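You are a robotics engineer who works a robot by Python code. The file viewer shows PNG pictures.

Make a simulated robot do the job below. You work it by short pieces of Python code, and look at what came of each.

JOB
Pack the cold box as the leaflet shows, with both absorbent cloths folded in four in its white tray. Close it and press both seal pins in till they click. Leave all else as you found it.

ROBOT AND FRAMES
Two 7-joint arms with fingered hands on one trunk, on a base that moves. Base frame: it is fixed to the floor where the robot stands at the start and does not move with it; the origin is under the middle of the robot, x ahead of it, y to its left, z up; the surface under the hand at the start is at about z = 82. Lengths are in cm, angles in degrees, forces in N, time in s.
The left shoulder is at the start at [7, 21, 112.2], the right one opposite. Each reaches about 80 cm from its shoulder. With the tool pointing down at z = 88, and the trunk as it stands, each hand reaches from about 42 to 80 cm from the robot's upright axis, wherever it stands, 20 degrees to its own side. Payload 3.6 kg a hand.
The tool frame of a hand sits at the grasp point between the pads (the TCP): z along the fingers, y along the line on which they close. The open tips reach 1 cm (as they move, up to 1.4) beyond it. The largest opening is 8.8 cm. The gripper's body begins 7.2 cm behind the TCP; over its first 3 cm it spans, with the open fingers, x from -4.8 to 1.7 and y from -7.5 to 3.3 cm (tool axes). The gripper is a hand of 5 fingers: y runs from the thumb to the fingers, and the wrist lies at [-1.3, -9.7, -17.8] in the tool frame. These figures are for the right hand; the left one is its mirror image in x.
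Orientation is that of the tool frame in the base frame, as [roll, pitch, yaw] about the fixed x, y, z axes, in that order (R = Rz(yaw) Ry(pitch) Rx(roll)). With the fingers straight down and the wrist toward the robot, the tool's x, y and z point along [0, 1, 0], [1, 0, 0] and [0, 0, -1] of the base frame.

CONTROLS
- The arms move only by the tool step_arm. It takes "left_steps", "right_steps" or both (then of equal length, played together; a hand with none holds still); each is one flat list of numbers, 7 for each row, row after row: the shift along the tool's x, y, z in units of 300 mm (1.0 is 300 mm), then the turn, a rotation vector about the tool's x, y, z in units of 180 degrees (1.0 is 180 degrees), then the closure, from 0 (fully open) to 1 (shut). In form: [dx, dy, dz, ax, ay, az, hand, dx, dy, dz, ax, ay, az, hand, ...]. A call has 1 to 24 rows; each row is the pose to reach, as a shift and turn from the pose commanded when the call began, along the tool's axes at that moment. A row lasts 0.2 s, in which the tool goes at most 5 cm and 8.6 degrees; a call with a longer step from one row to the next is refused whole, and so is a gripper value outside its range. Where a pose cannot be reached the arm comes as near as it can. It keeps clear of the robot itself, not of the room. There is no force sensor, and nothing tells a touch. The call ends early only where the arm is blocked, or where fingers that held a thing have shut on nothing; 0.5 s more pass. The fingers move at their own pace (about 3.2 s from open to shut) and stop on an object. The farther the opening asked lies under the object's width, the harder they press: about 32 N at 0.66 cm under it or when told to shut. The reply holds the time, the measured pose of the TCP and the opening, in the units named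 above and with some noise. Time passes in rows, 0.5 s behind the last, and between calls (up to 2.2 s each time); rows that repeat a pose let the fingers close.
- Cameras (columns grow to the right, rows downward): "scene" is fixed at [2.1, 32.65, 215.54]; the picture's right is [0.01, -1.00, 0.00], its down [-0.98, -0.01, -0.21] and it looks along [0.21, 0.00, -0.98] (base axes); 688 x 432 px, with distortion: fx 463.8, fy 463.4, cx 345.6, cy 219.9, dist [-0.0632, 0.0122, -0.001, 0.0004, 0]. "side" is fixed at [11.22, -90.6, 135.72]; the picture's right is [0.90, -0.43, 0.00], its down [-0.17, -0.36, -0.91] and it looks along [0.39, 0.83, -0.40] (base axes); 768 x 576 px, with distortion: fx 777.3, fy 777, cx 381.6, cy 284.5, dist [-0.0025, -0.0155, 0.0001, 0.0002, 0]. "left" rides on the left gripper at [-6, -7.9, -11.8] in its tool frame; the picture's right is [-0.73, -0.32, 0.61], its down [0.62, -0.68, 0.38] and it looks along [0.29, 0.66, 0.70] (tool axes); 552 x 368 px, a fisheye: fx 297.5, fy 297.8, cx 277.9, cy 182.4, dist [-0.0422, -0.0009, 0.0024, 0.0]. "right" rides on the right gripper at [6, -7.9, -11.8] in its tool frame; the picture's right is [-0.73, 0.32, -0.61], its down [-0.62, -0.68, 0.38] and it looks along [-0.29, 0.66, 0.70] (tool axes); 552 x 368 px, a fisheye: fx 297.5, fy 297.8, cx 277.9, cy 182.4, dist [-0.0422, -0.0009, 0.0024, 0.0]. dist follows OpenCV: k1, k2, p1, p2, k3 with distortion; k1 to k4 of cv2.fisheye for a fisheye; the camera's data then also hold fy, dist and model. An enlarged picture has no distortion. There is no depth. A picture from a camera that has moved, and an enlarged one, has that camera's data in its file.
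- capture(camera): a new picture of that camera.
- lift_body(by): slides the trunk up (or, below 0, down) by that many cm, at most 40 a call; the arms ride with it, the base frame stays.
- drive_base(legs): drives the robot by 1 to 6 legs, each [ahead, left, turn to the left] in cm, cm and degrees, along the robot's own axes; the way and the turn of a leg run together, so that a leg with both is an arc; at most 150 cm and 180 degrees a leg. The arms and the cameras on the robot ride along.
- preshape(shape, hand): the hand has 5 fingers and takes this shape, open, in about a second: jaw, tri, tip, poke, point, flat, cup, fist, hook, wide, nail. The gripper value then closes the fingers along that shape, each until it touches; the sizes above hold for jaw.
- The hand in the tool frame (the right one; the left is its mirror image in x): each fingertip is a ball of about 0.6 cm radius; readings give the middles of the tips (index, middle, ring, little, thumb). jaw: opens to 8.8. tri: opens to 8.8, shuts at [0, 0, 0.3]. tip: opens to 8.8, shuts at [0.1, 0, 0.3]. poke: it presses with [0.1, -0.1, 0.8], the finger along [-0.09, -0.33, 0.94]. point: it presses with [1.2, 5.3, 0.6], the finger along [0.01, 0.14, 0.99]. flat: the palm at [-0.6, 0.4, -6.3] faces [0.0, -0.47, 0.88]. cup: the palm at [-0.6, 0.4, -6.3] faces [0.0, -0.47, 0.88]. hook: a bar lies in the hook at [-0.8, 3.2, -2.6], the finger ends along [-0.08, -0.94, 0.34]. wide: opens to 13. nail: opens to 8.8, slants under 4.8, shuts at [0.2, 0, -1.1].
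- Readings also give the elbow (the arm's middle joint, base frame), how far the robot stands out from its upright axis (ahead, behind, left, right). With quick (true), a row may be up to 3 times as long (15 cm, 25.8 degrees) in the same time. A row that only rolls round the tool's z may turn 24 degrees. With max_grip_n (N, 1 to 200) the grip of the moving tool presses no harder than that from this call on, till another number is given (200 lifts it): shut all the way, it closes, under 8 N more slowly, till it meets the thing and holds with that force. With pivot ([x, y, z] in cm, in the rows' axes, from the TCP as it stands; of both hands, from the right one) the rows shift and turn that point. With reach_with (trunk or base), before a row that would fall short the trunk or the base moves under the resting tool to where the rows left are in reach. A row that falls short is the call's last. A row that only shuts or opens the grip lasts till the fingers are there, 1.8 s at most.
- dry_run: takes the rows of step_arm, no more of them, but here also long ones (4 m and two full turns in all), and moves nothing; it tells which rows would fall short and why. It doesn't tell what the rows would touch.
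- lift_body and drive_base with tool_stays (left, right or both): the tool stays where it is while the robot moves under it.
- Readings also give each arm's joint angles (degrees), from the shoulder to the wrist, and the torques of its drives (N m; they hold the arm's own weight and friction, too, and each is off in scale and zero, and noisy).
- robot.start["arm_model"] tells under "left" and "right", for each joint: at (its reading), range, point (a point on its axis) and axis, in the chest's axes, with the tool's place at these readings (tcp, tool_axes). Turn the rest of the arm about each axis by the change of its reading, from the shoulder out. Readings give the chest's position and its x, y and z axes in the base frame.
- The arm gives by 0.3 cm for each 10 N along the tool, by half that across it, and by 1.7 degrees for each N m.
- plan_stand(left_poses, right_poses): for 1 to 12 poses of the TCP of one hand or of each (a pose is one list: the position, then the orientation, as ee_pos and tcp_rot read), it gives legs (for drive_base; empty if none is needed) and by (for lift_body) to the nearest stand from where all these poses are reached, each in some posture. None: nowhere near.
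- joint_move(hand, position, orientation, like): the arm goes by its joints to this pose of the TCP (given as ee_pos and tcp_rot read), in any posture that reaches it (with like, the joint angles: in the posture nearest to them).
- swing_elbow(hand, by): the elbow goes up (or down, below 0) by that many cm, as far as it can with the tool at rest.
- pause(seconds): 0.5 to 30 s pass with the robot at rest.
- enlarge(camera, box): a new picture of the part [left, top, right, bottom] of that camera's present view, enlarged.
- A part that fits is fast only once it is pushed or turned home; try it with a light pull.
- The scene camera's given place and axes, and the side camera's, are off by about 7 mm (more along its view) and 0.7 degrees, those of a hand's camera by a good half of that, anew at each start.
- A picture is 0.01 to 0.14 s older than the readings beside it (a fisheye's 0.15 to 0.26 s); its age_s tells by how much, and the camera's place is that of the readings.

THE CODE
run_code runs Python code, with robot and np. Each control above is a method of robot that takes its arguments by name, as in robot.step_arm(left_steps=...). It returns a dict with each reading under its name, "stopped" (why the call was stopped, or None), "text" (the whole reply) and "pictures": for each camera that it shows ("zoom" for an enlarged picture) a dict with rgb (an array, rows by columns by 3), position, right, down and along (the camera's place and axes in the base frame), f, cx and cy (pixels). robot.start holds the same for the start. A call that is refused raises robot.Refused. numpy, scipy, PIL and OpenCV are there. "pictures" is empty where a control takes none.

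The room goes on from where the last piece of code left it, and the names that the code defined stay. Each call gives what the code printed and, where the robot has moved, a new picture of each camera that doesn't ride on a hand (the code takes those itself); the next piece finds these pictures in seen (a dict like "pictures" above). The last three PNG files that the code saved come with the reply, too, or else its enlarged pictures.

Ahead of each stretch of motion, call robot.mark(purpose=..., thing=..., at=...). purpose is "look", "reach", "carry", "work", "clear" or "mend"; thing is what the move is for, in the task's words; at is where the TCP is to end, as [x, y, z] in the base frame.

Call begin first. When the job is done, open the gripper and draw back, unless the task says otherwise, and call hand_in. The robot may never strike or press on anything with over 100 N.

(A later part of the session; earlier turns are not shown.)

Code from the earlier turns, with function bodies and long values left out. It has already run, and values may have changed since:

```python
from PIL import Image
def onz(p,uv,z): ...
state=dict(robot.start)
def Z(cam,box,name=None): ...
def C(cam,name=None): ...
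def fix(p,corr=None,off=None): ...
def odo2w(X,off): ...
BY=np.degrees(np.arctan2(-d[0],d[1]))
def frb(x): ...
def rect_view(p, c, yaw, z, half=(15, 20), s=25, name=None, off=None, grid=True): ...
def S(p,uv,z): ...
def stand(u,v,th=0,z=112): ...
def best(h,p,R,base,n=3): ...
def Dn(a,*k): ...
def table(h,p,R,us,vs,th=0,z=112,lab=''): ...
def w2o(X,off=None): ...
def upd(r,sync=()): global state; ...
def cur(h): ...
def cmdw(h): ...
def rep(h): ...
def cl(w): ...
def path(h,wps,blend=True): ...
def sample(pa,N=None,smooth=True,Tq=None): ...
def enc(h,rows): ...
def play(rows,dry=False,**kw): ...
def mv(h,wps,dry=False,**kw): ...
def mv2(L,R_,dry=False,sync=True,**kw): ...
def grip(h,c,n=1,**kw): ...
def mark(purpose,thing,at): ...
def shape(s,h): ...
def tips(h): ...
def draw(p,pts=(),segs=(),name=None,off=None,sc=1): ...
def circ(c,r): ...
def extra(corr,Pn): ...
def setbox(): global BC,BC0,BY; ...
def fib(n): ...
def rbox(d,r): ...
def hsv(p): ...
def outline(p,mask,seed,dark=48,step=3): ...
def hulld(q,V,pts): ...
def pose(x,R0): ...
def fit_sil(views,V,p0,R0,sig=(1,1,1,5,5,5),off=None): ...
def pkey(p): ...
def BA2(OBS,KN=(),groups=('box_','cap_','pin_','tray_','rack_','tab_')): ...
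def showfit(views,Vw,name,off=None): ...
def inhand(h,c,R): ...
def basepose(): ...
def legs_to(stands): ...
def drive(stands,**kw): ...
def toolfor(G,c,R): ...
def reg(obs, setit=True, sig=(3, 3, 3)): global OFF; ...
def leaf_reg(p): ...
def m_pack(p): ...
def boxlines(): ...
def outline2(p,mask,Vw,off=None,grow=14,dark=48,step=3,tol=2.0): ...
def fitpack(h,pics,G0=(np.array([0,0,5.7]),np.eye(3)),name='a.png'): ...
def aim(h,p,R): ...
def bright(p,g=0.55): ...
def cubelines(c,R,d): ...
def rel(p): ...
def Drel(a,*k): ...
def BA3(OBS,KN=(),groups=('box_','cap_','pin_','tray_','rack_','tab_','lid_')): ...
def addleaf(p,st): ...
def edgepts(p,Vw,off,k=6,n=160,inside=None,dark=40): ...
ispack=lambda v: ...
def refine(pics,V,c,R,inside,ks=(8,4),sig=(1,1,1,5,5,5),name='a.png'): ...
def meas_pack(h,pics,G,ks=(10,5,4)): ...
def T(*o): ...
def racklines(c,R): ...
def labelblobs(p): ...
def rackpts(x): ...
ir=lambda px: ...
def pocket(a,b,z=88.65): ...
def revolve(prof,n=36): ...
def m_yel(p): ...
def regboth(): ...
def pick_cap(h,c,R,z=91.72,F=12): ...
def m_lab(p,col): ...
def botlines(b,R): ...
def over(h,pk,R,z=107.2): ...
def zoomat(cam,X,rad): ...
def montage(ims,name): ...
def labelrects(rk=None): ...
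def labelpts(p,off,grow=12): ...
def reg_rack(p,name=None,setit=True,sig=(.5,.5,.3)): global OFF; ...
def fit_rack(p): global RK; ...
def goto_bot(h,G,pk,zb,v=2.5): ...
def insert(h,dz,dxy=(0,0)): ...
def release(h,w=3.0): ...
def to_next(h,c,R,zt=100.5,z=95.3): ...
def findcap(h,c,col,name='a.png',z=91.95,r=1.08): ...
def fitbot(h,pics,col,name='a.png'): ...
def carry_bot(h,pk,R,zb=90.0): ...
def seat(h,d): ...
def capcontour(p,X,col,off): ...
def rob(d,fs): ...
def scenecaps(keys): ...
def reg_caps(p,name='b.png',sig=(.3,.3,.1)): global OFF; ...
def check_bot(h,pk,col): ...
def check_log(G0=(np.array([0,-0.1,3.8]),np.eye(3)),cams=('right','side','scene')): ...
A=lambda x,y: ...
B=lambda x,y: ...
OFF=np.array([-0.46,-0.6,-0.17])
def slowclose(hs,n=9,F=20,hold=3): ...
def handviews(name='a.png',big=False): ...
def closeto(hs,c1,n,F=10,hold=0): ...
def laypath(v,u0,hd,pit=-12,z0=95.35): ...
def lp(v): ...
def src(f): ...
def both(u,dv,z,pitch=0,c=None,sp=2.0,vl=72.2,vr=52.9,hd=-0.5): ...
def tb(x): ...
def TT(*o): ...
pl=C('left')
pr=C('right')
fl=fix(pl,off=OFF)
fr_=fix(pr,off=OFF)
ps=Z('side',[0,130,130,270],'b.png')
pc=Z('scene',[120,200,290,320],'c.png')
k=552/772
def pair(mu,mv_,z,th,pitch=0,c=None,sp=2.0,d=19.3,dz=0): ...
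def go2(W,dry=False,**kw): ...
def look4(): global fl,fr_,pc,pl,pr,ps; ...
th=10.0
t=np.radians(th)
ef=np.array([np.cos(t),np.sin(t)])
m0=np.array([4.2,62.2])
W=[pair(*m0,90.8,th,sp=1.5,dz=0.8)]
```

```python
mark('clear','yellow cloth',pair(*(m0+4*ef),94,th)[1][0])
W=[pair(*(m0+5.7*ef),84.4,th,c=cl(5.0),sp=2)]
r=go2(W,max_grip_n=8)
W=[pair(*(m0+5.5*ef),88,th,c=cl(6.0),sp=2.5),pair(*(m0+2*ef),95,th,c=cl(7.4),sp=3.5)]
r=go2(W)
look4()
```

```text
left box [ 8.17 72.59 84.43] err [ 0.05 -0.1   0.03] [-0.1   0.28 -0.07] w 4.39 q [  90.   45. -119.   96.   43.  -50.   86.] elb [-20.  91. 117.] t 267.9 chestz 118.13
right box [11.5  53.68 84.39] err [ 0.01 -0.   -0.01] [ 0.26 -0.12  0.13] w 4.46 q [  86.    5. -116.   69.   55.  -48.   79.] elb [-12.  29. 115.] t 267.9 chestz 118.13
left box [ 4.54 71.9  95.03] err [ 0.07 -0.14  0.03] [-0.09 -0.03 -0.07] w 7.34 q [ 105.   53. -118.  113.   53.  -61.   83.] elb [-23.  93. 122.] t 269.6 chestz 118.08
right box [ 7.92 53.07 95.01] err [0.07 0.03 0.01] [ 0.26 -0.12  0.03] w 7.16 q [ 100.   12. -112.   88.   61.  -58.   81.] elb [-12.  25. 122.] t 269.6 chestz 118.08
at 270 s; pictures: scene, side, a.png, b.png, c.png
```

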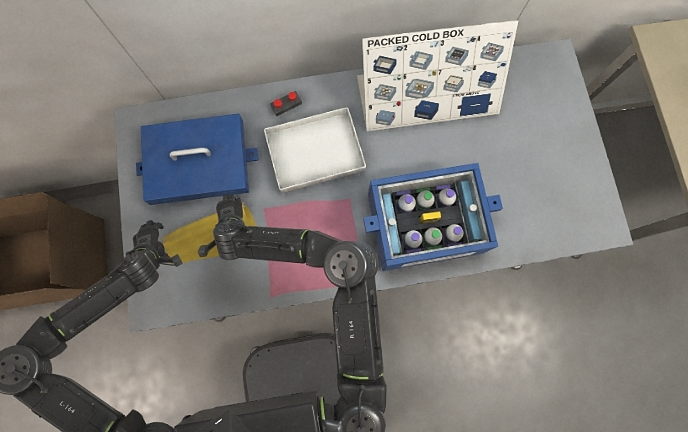

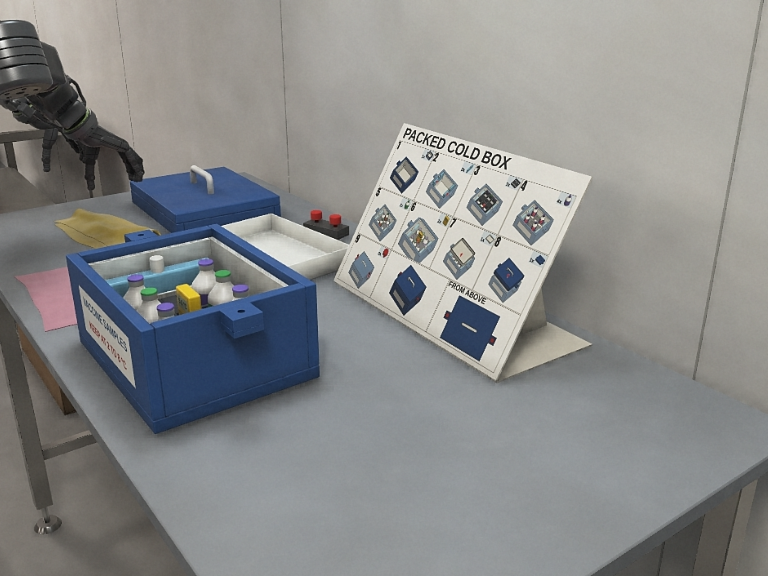

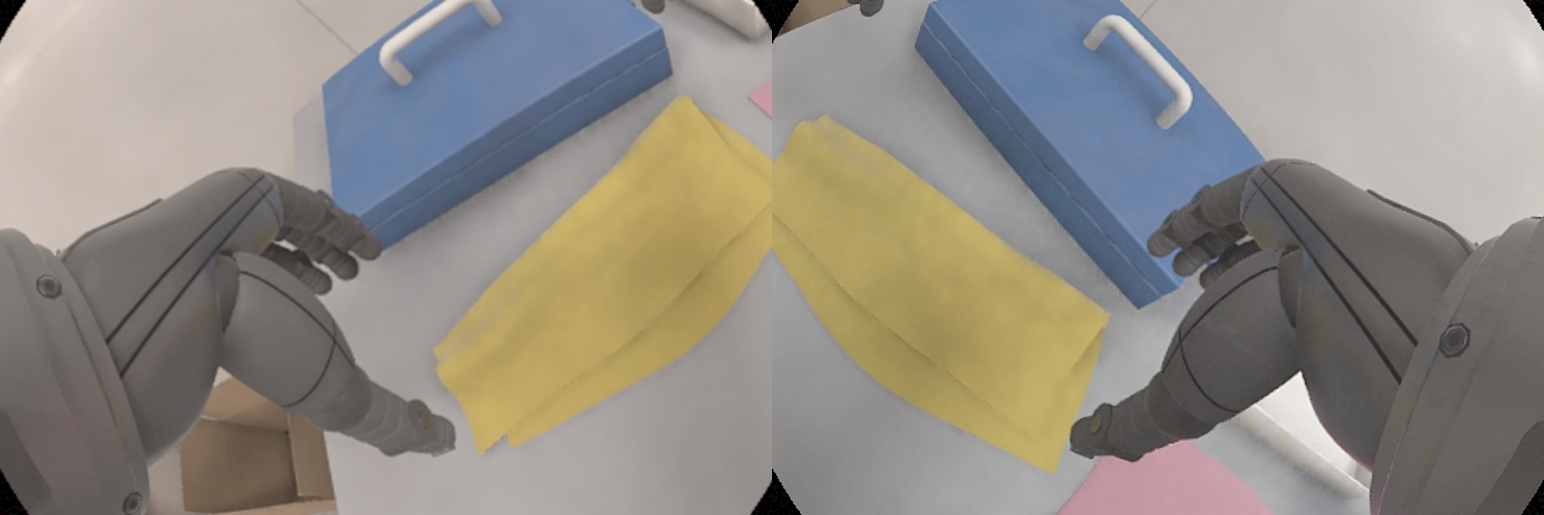

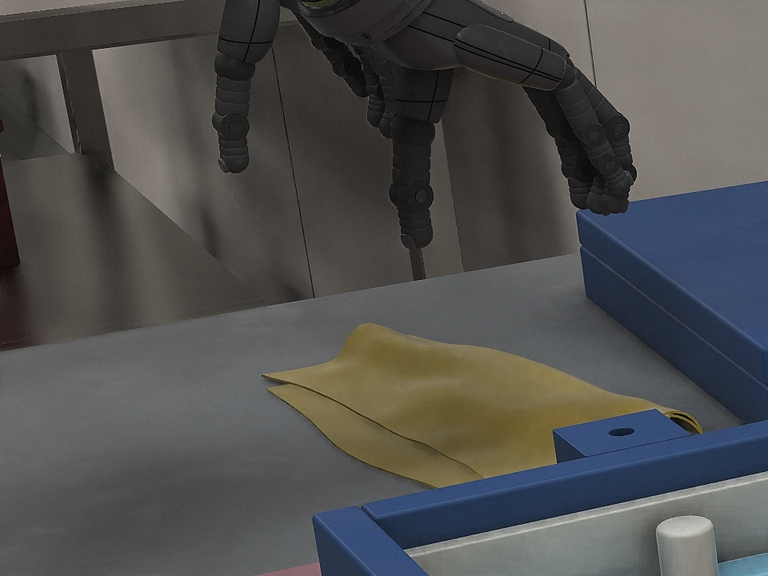

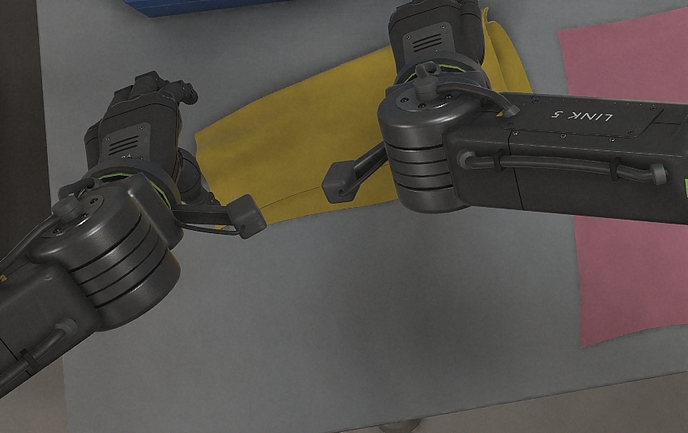

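```python
c0=frb([7,63,82.5])
zl=Z('left',[280,40,552,340]); zr=Z('right',[0,60,272,360])
a=rect_view(pl,c0,BY,82.6,(12,17),22,off=OFF); b=rect_view(pr,c0,BY,82.6,(12,17),22,off=OFF)
montage([a,b],'a.png')
z1=Z('left',[290,210,400,330]); z2=Z('right',[170,200,280,345])
montage([bright(z1)['rgb'],bright(z2)['rgb']],'b.png')
Z('side',[50,190,190,260],'c.png')
```

```text
at 270 s; pictures: a.png, b.png, c.png
```

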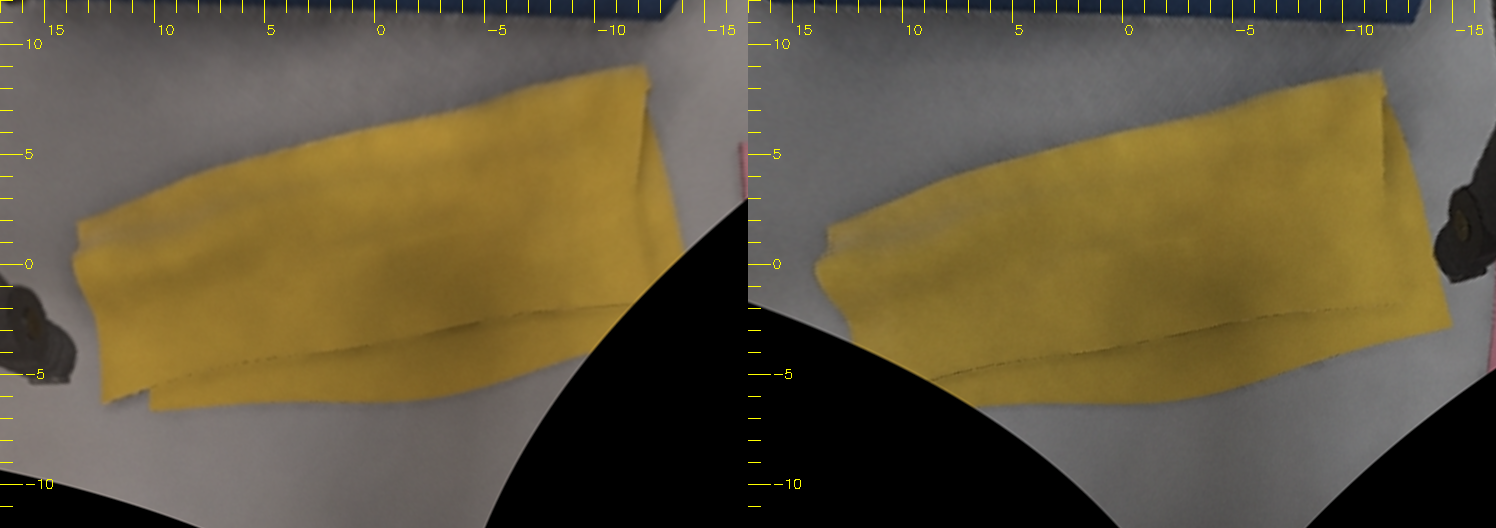

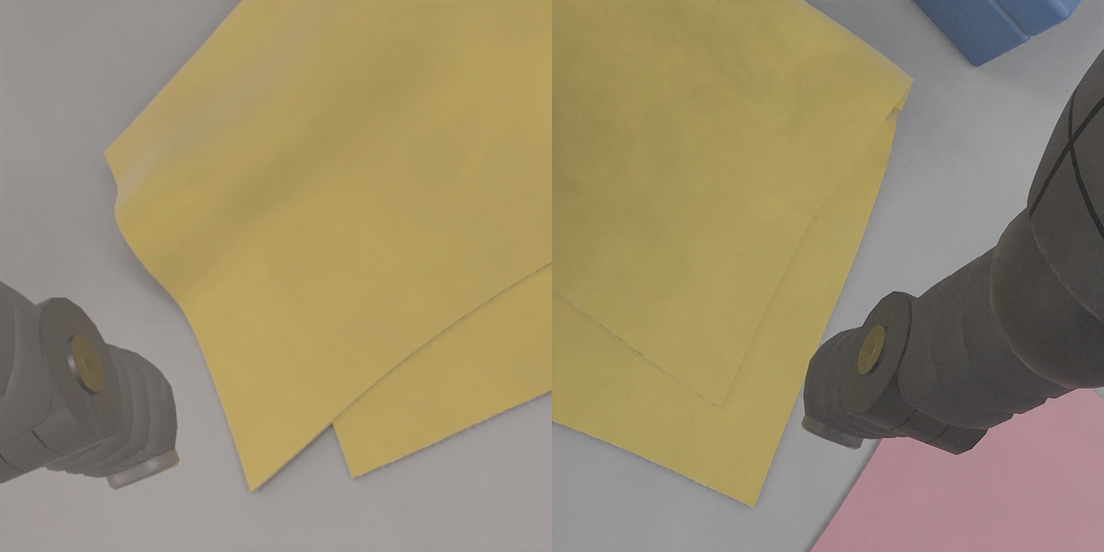

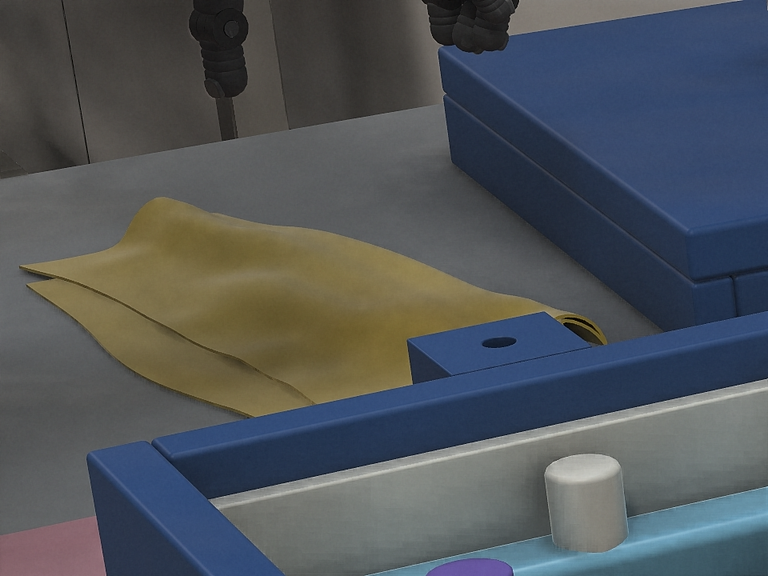

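```python
hdL=11;hdR=11
GL=np.array([3.4,71.0]); GR=np.array([6.2,53.2])
mark('mend','yellow cloth',frb([*GR,83.1]))
L=[(frb([*GL,85.0]),Dn(hdL),cl(3.4),3)]; R_=[(frb([*GR,85.0]),Dn(hdR),cl(3.4),3)]
mv2(L,R_,dry=True)
r=mv2(L,R_,max_grip_n=10)
for h in ('left','right'):
    print(h,[tb(odo2w(x,OFF)).tolist() for x in np.array(state[h+'_fingertips'])])
look4()
```

```text
5 rows; every row is in reach
left fingertips at the last pose, as now bent (base frame): [[24.1, 80.9, 84.7], [23.6, 82.2, 84.7], [23.1, 83.5, 85.0], [22.6, 84.7, 86.3], [15.9, 78.2, 84.7]]
right fingertips at the last pose, as now bent (base frame): [[29.6, 64.9, 84.7], [30.3, 63.6, 84.7], [30.8, 62.3, 85.0], [31.1, 61.0, 86.2], [21.8, 61.3, 84.8]]
left box [ 3.44 70.92 84.99] err [ 0.05 -0.07 -0.01] [ 0.11  0.26 -0.07] w 3.31 q [  91.   48. -120.  108.   38.  -58.   95.] elb [-21.  92. 117.] t 271.1 chestz 118.21
right box [ 6.17 53.21 84.99] err [-0.03  0.01 -0.01] [-0.13  0.06 -0.07] w 3.35 q [  89.    9. -118.   86.   48.  -54.   89.] elb [-12.  26. 116.] t 271.1 chestz 118.21
left [[-31.1, -1.5, 0.3], [-29.7, -1.8, 0.3], [-28.2, -1.9, -0.0], [-26.9, -1.8, -1.0], [-31.3, -6.1, 0.2]]
right [[-30.0, -1.6, 0.4], [-31.3, -1.3, 0.3], [-32.8, -1.0, 0.0], [-34.0, -0.7, -1.0], [-31.3, -5.9, 0.2]]
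at 271 s; pictures: scene, side, a.png, b.png, c.png
```

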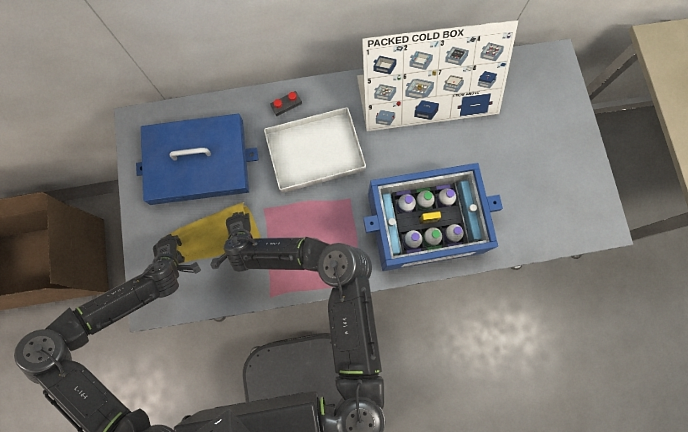

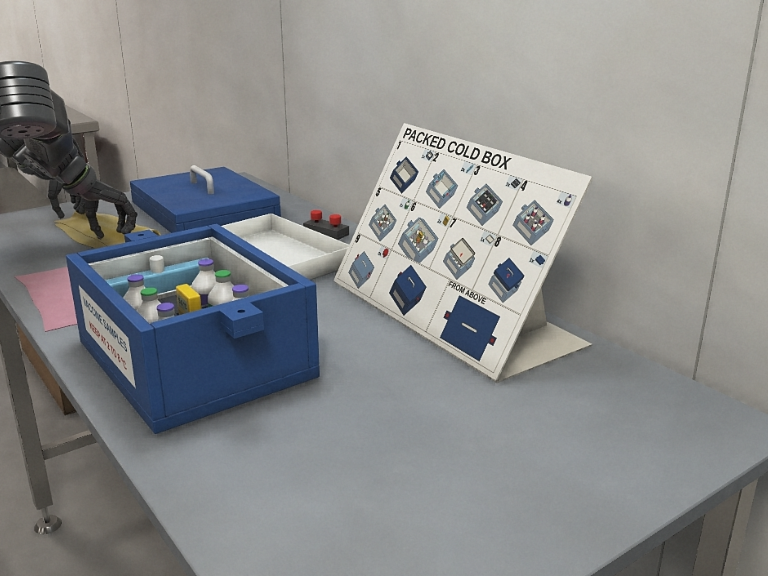

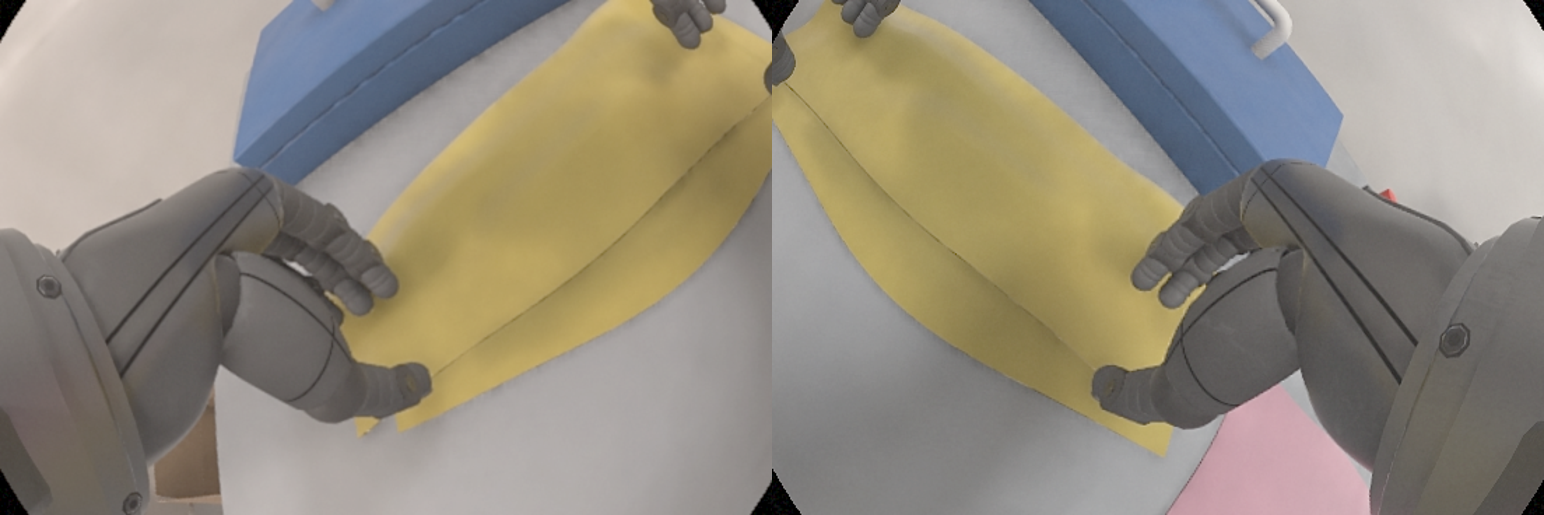

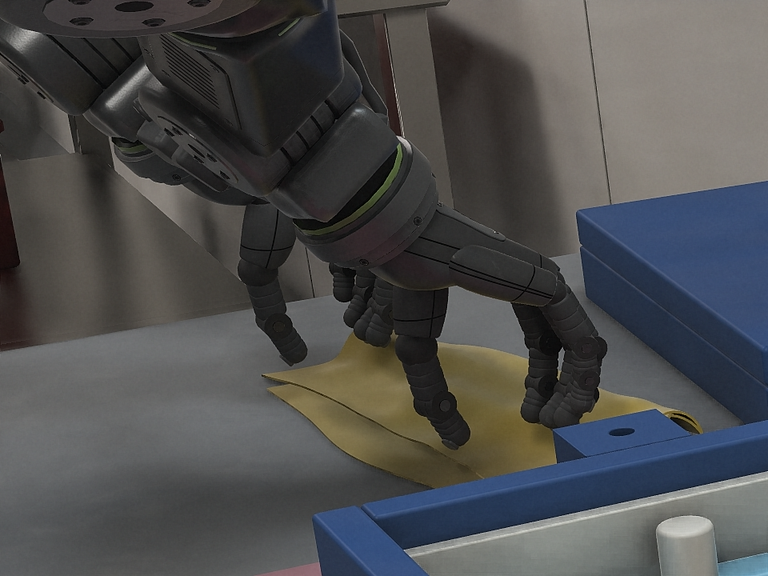

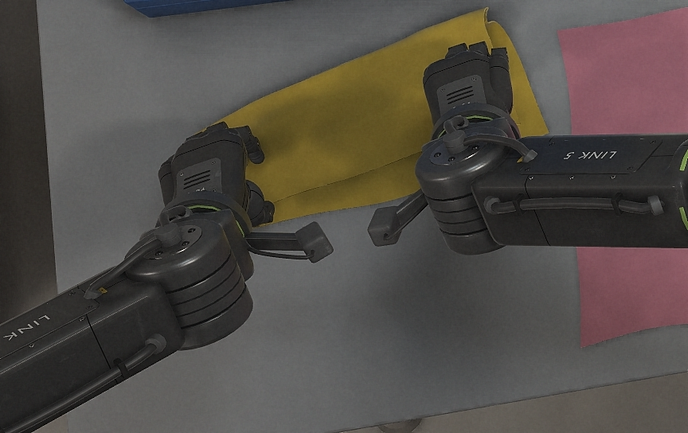

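```python
L=[(frb([*GL,82.9]),Dn(hdL,3),None,1.0)]; R_=[(frb([*GR,82.9]),Dn(hdR,3),None,1.0)]
r=mv2(L,R_)
hs=['left','right']
r=closeto(hs,cl(1.8),2,F=10)
r=grip(hs,cl(0.3),max_grip_n=8)
for h in hs: print(h,np.array(state[h+'_fingertips'])[[0,1,2,4]].tolist())
look4()
```

```text
left box [ 3.39 70.84 83.18] err [ 0.02 -0.16  0.28] [-0.06 -0.13 -0.07] w 3.46 q [  88.   48. -120.  108.   30.  -58.  100.] elb [-21.  92. 116.] t 272.4 chestz 117.99
right box [ 6.19 53.25 83.18] err [-0.02  0.05  0.28] [ 0.04 -0.09 -0.07] w 3.35 q [  85.   10. -116.   85.   40.  -55.   92.] elb [-12.  26. 114.] t 272.4 chestz 117.99
left box [ 3.44 70.82 83.1 ] err [ 0.07 -0.17  0.2 ] [-0.19 -0.07 -0.07] w 1.58 q [  87.   48. -120.  108.   30.  -58.  100.] elb [-21.  92. 116.] t 274.1 chestz 117.97
right box [ 6.14 53.25 82.98] err [-0.07  0.04  0.08] [ 0.07 -0.19 -0.07] w 1.48 q [  85.   10. -116.   86.   40.  -55.   92.] elb [-12.  26. 114.] t 274.1 chestz 117.97
left [[-0.56, 1.03, 0.24], [0.98, 1.19, 0.23], [2.29, 1.02, 0.09], [-0.11, -0.4, -0.15]]
right [[0.55, 1.1, 0.27], [-0.94, 1.25, 0.24], [-2.3, 1.04, 0.05], [0.16, -0.41, 0.01]]
left box [ 3.46 70.82 83.15] err [ 0.09 -0.17  0.25] [-0.15 -0.17 -0.07] w 0.94 q [  88.   48. -120.  108.   30.  -58.  100.] elb [-21.  92. 116.] t 275.1 chestz 117.97
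right box [ 6.16 53.23 82.98] err [-0.05  0.03  0.08] [ 0.07 -0.19 -0.07] w 1.22 q [  85.   10. -116.   86.   40.  -55.   92.] elb [-12.  26. 114.] t 275.1 chestz 117.97
left [[-0.5, 0.95, 0.28], [0.89, 0.93, 0.16], [2.31, 0.6, 0.06], [-0.07, -0.4, -0.01]]
right [[0.52, 0.91, 0.16], [-0.83, 1.04, 0.14], [-2.34, 0.77, -0.03], [0.12, -0.28, -0.14]]
at 275 s; pictures: scene, side, a.png, b.png, c.png
```

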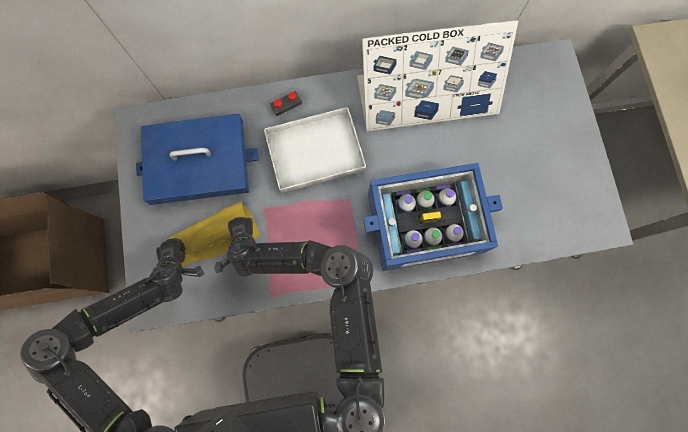

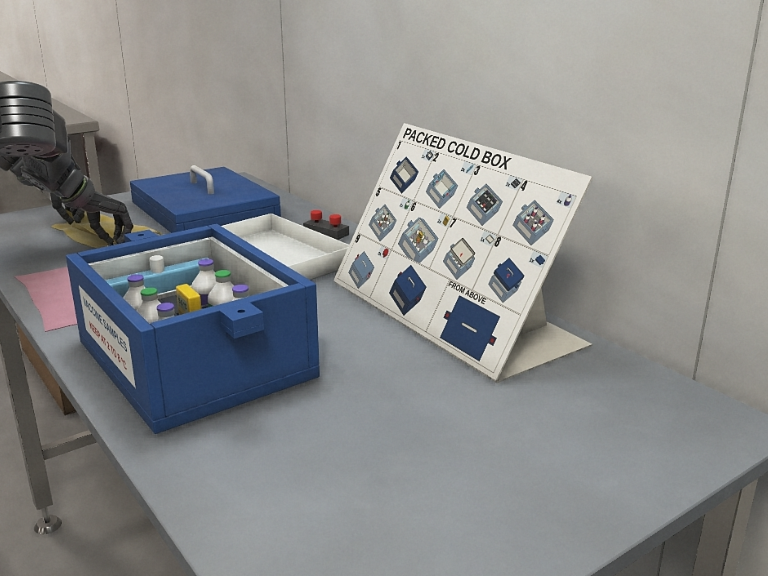

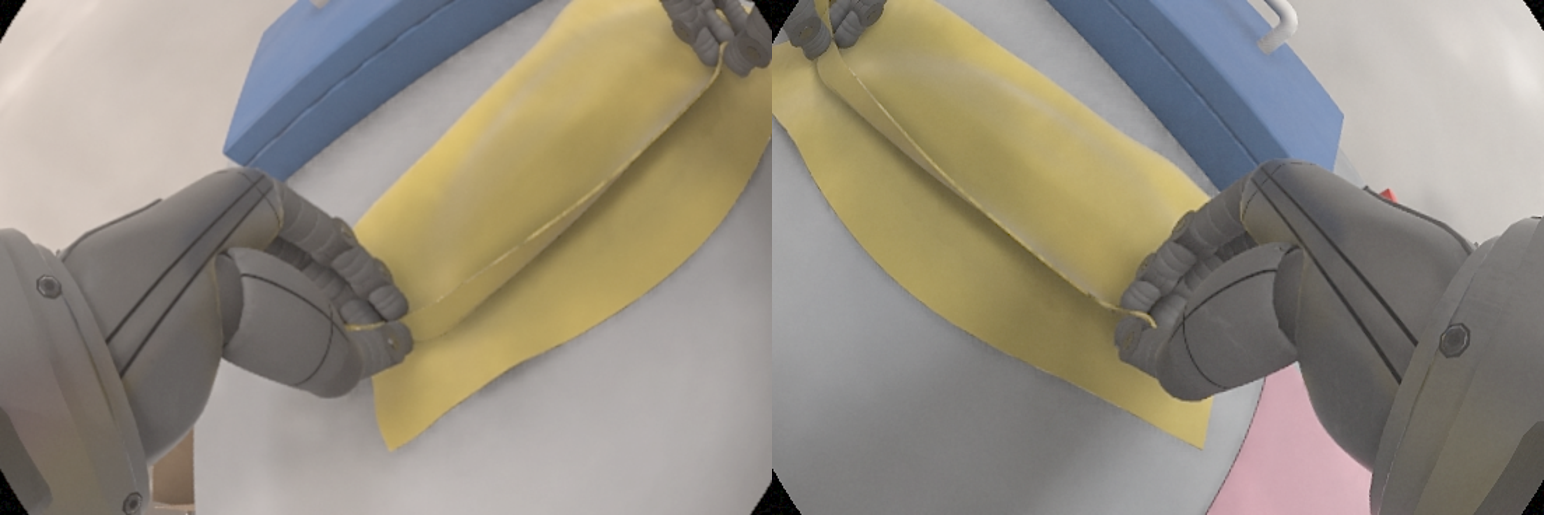

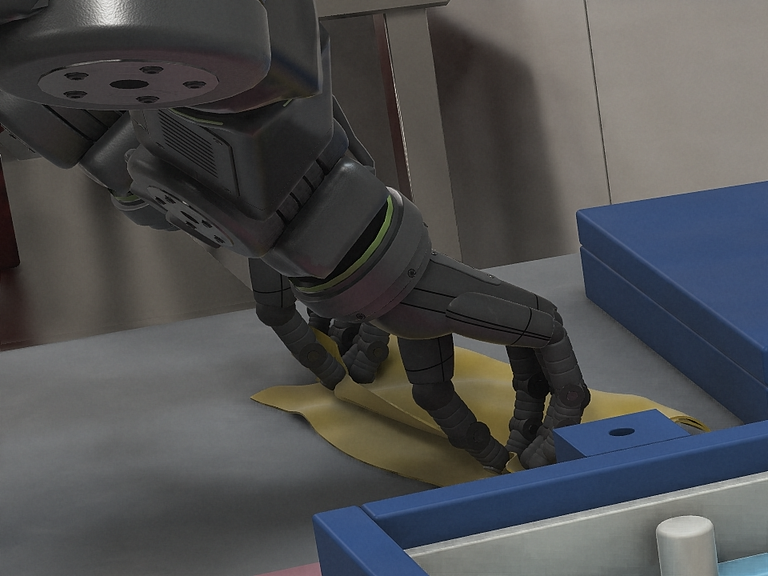

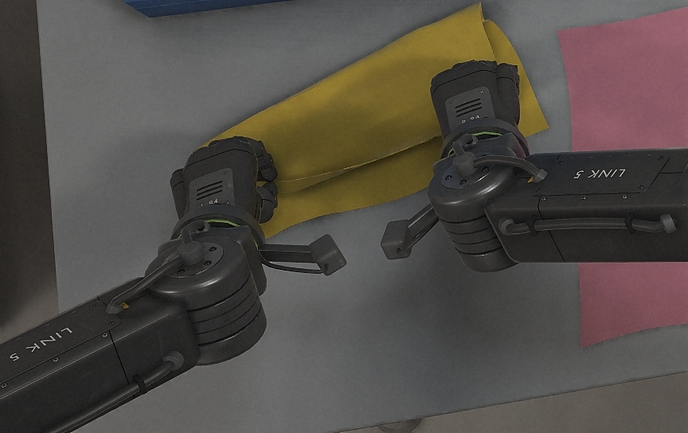

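```python
d0=float(np.linalg.norm(GL-GR)); g0=(GL+GR)/2; th=9.0; t=np.radians(th); ef=np.array([np.cos(t),np.sin(t)])
def pr2(f,z,s=0,pitch=3,c=None,sp=2.5,th_=None):
    th_=th if th_ is None else th_
    m=g0+f*ef+s*np.array([-ef[1],ef[0]])
    a,b=pair(m[0],m[1],z,th_,pitch,c,sp,d=d0)
    return (a[0],Dn(th_+2,pitch),c,sp),(b[0],Dn(th_+2,pitch),c,sp)
W=[pr2(0.3,85,sp=1.2),pr2(3,92,s=-0.7),pr2(6,99,s=-1.3)]
mark('mend','yellow cloth',W[-1][1][0])
go2(W,dry=True)
r=go2(W)
look4()
```

```text
9 rows; every row is in reach
left fingertips at the last pose, as now bent (base frame): [[27.0, 80.4, 98.8], [26.6, 81.7, 98.9], [25.7, 82.9, 99.1], [25.4, 84.2, 100.1], [25.7, 80.3, 99.0]]
right fingertips at the last pose, as now bent (base frame): [[32.7, 64.5, 98.9], [33.4, 63.2, 98.9], [33.6, 61.8, 99.1], [34.1, 60.7, 100.1], [31.7, 63.6, 99.1]]
left box [ 9.55 70.49 99.03] err [ 0.06 -0.15  0.03] [-0.17  0.15 -0.07] w 0.83 q [ 106.   46. -114.  103.   58.  -62.   79.] elb [-21.  91. 123.] t 277.4 chestz 118.02
right box [12.31 52.86 99.01] err [-0.02 -0.    0.01] [-0.    0.   -0.07] w 0.65 q [ 100.   11. -108.   80.   64.  -57.   70.] elb [-12.  25. 122.] t 277.4 chestz 118.02
at 279 s; pictures: scene, side, a.png, b.png, c.png
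```

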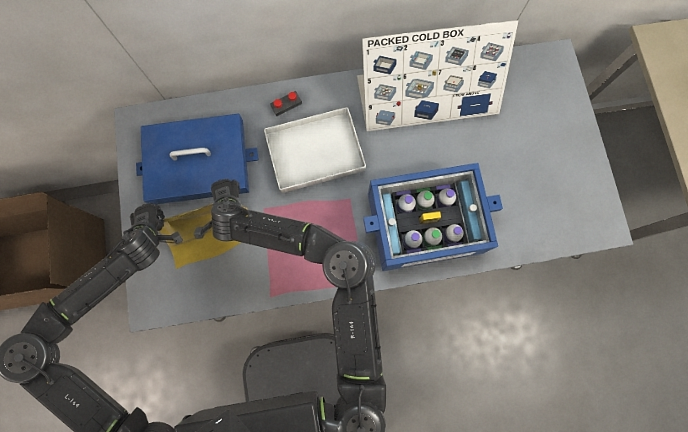

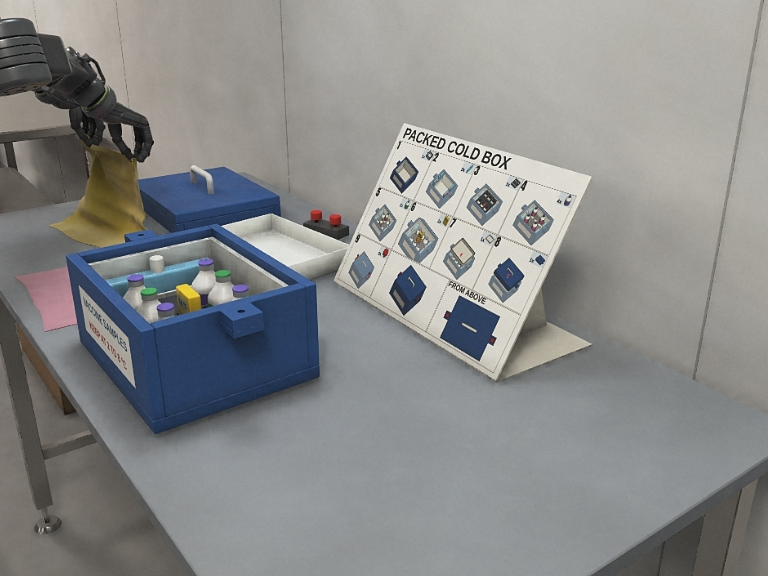

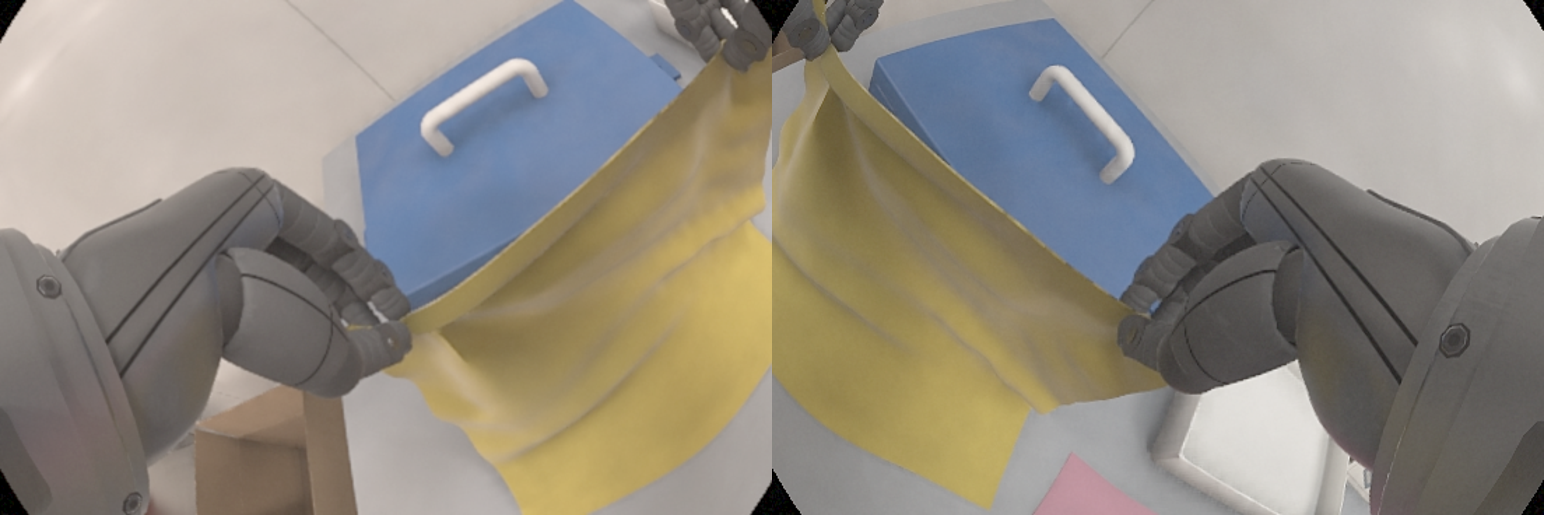

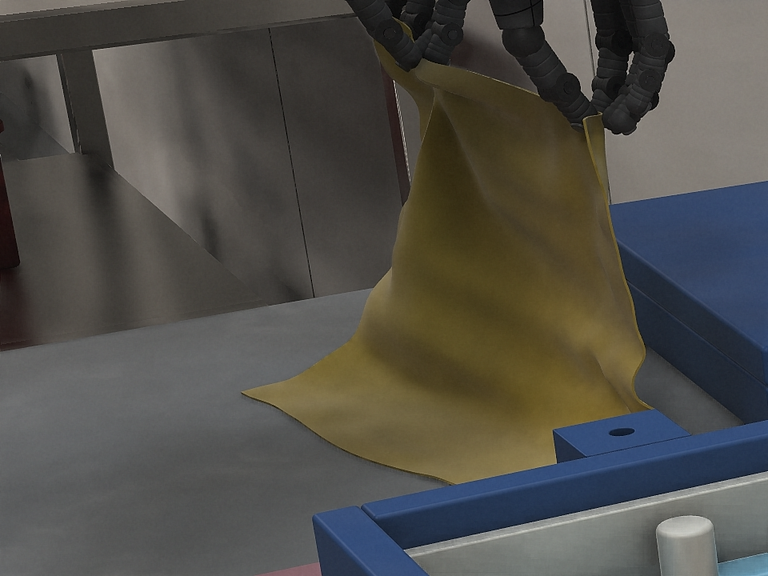

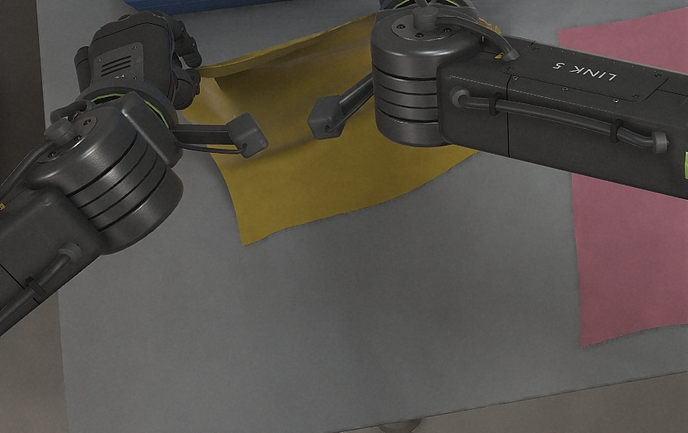

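```python
print('long L corner',tb(S(ps,(242,393),82.2)),tb(S(pc,(244,246),82.2)))
for uv in [(772,375),(860,440),(930,478),(992,510)]:
    print('R long hem',tb(onz(fr_,((uv[0]-772)*k,uv[1]*k),82.2)))
for uv in [(310,221),(390,202),(475,152)]: print(tb(S(pc,uv,82.2)))
ps2=Z('side',[70,110,170,185]); pc2=Z('scene',[140,170,260,245])
z1=Z('right',[0,0,120,120]); z2=Z('left',[432,0,552,120])
montage([ps2['rgb'],bright(pc2)['rgb']],'a.png'); montage([bright(z1)['rgb'],bright(z2)['rgb']],'b.png')
print(ps2['rgb'].shape,pc2['rgb'].shape,z1['rgb'].shape)
```

```text
long L corner [-1.1 73.  82.2] [-1.1 73.7 82.2]
R long hem [ 0.4 64.6 82.2]
R long hem [ 2.6 57.6 82.2]
R long hem [ 4.2 52.8 82.2]
R long hem [ 5.3 48.2 82.2]
[ 0.  68.3 82.2]
[ 0.5 61.7 82.2]
[ 3.4 54.3 82.2]
(576, 768, 3) (433, 688, 3) (552, 552, 3)
at 279 s; pictures: a.png, b.png
```

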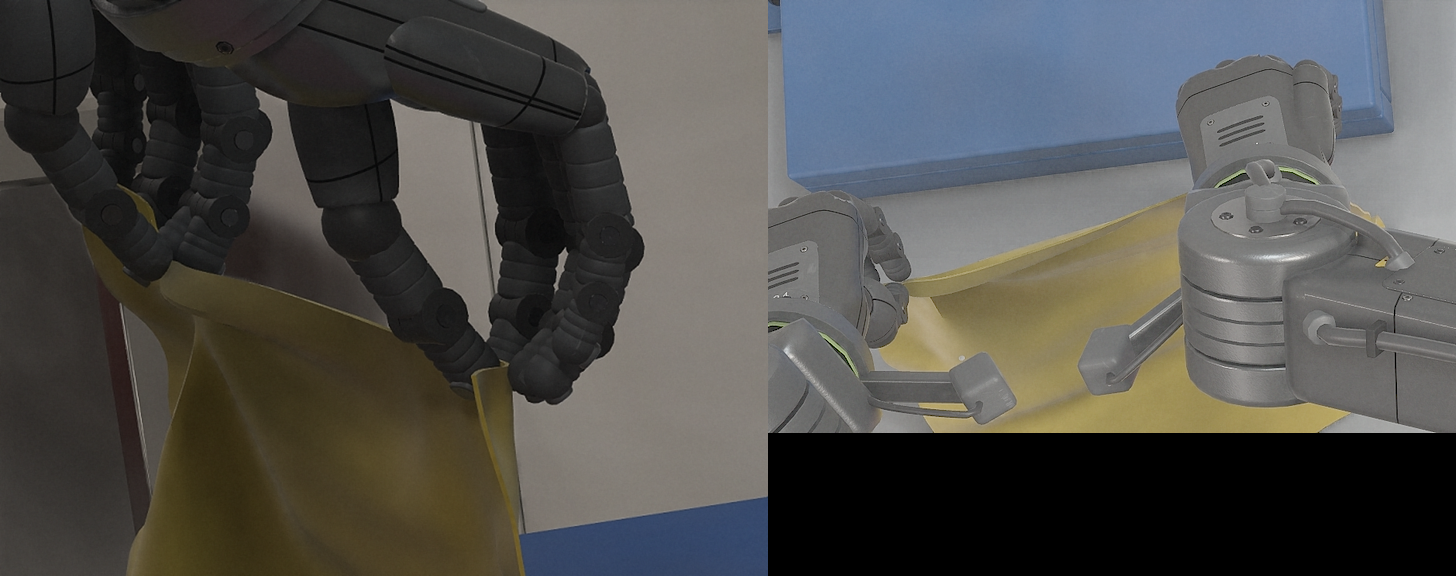

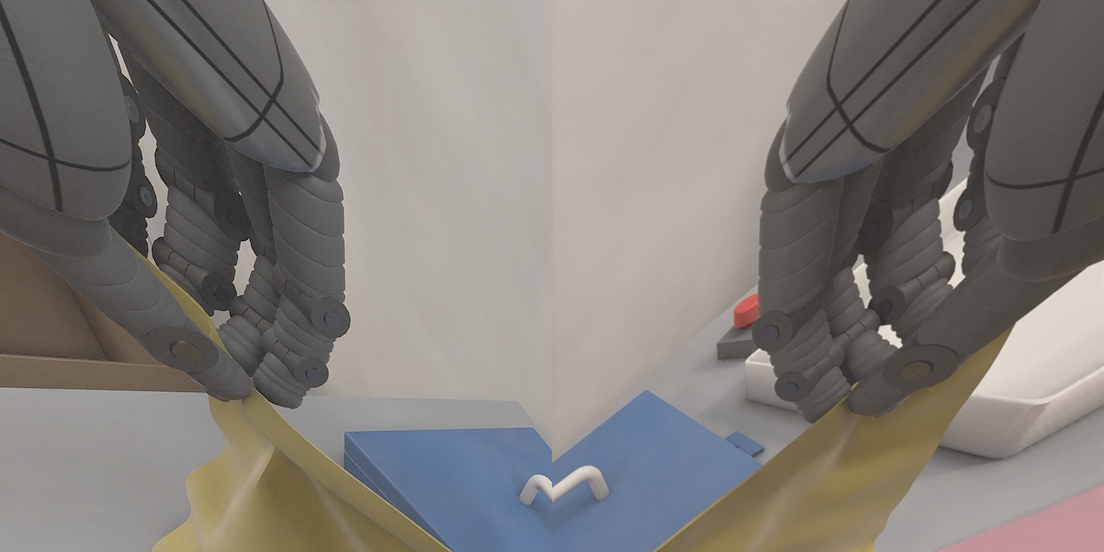

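```python
HL=np.array([-0.05,68.7]); HR=np.array([4.5,51.25]); hm=(HL+HR)/2; th=14.5; t=np.radians(th); ef=np.array([np.cos(t),np.sin(t)])
def pr3(x,h,s=0,pitch=3,c=None,sp=2.5):
    m=hm+x*ef+s*np.array([-ef[1],ef[0]])
    a,b=pair(m[0],m[1],82+h,th,pitch,c,sp,d=d0)
    return (a[0],Dn(th+1,pitch),c,sp),(b[0],Dn(th+1,pitch),c,sp)
W=[pr3(11,15.3,sp=2),pr3(12.6,13.0,sp=2),pr3(8,10.7,pitch=6),pr3(4.2,7.8,pitch=9),pr3(2,4.6,pitch=12)]
mark('work','yellow cloth',W[-1][1][0])
go2(W,dry=True)
r=go2(W)
look4()
```

```text
10 rows; every row is in reach
left fingertips at the last pose, as now bent (base frame): [[19.8, 77.6, 86.5], [19.2, 78.9, 86.6], [18.2, 80.0, 86.7], [17.7, 81.2, 87.7], [18.5, 77.4, 86.5]]
right fingertips at the last pose, as now bent (base frame): [[26.9, 62.3, 86.5], [27.5, 61.1, 86.6], [27.9, 59.6, 86.7], [28.3, 58.4, 87.7], [26.2, 61.5, 86.6]]
left box [ 1.89 68.99 86.64] err [ 0.02 -0.21  0.04] [-0.13  0.27 -0.07] w 0.83 q [  91.   46. -122.  118.   22.  -73.  113.] elb [-20.  91. 117.] t 281.8 chestz 117.84
right box [ 6.4  51.77 86.65] err [-0.02  0.02  0.05] [ 0.13 -0.05 -0.07] w 0.65 q [  86.   18. -114.   96.   27.  -56.   96.] elb [-13.  22. 115.] t 281.8 chestz 117.84
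at 282 s; pictures: scene, side, a.png, b.png, c.png
```

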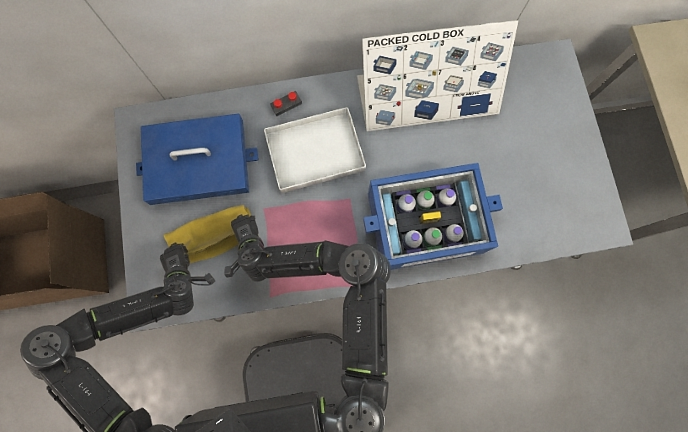

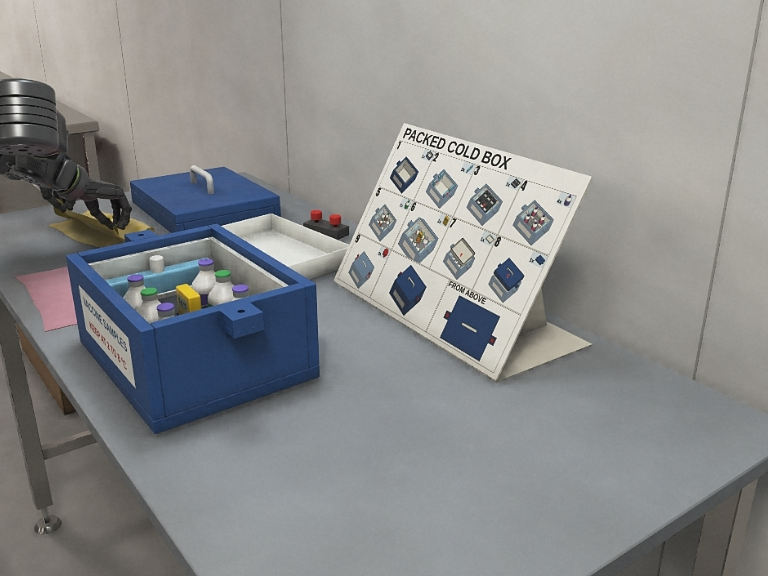

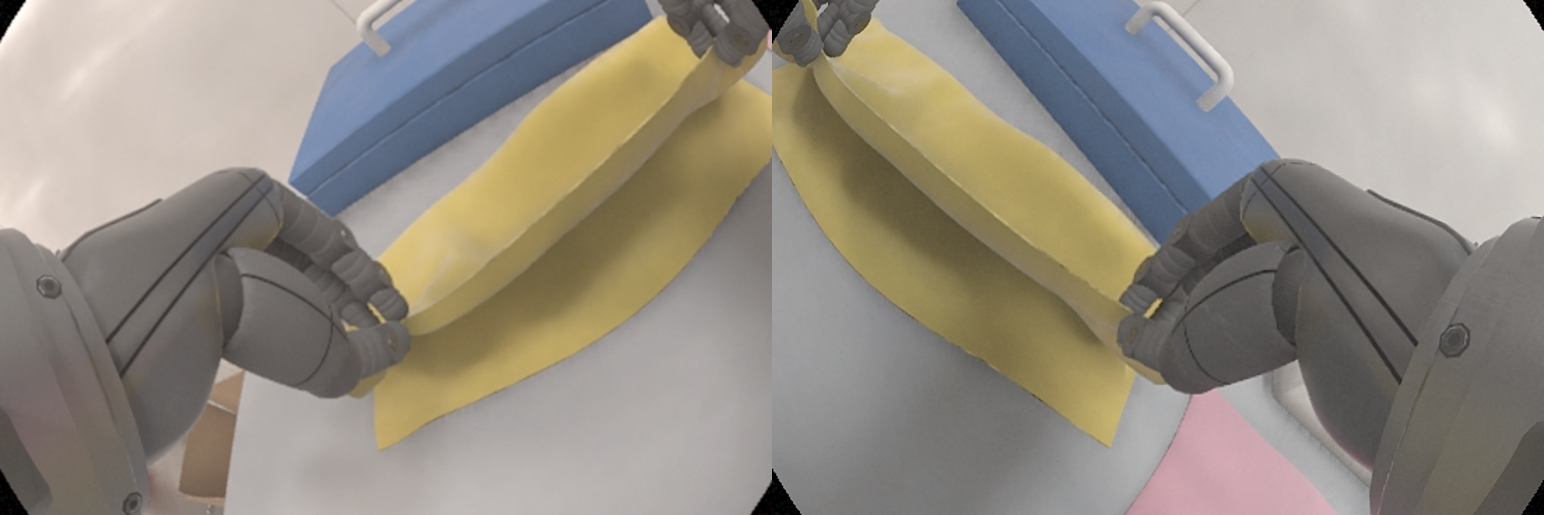

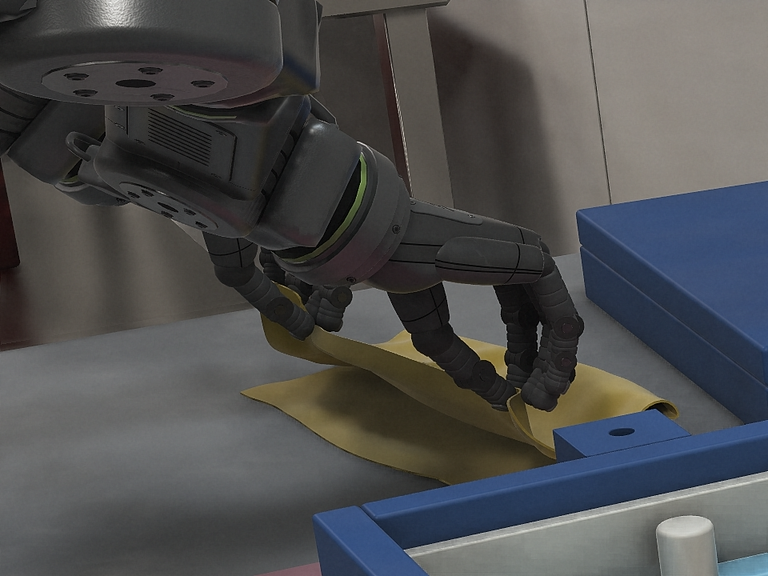

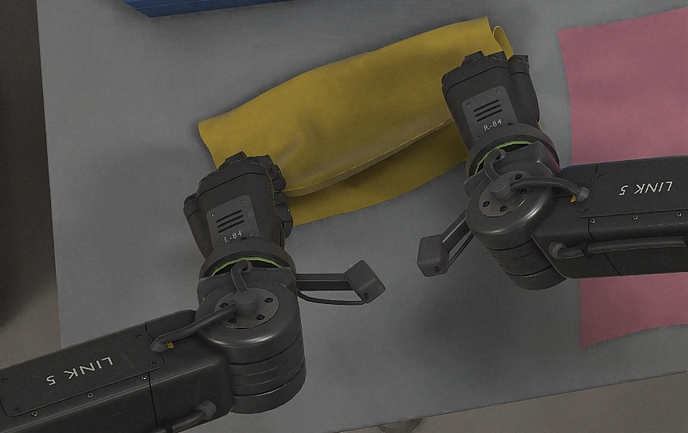

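```python
W=[pr3(0.9,2.8,pitch=12,sp=1.5),pr3(0.3,1.7,pitch=12,sp=1.2)]
r=go2(W)
mark('clear','yellow cloth',pr3(-4,8)[1][0])
W=[pr3(-0.2,1.7,pitch=12,c=cl(1.8),sp=0.6),pr3(-1.2,1.6,pitch=10,c=cl(3.0),sp=0.6),pr3(-3.0,1.7,pitch=6,c=cl(3.4),sp=1.0),pr3(-3.0,5,pitch=3,sp=2),pr3(0,11,pitch=0,sp=3)]
go2(W,dry=True)
r=go2(W)
look4()
```

```text
left box [ 0.3  68.6  83.74] err [ 0.07 -0.16  0.04] [-0.14 -0.18  0.03] w 0.83 q [  86.   45. -123.  118.   16.  -75.  116.] elb [-20.  91. 115.] t 282.8 chestz 117.91
right box [ 4.74 51.29 83.73] err [-0.02 -0.04  0.03] [ 0.13 -0.05 -0.07] w 0.65 q [  83.   18. -116.   98.   21.  -57.   99.] elb [-13.  22. 113.] t 282.8 chestz 117.91
10 rows; every row is in reach
left fingertips at the last pose, as now bent (base frame): [[17.9, 76.8, 92.7], [17.4, 78.1, 92.8], [16.4, 79.1, 93.0], [16.0, 80.4, 94.0], [16.6, 76.7, 93.0]]
right fingertips at the last pose, as now bent (base frame): [[25.1, 61.4, 92.7], [25.7, 60.2, 92.7], [26.0, 58.8, 93.0], [26.7, 57.7, 94.0], [24.4, 60.6, 93.0]]
left box [-0.04 68.53 93.01] err [ 0.02 -0.17  0.01] [-0.09 -0.04  0.03] w 3.42 q [ 101.   50. -117.  122.   47.  -72.   99.] elb [-22.  92. 121.] t 285.3 chestz 118.05
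right box [ 4.46 51.27 93.01] err [-0.02  0.02  0.01] [ 0.13 -0.05 -0.17] w 3.24 q [  96.   19. -110.   99.   54.  -59.   81.] elb [-13.  21. 120.] t 285.3 chestz 118.05
at 285 s; pictures: scene, side, a.png, b.png, c.png
```

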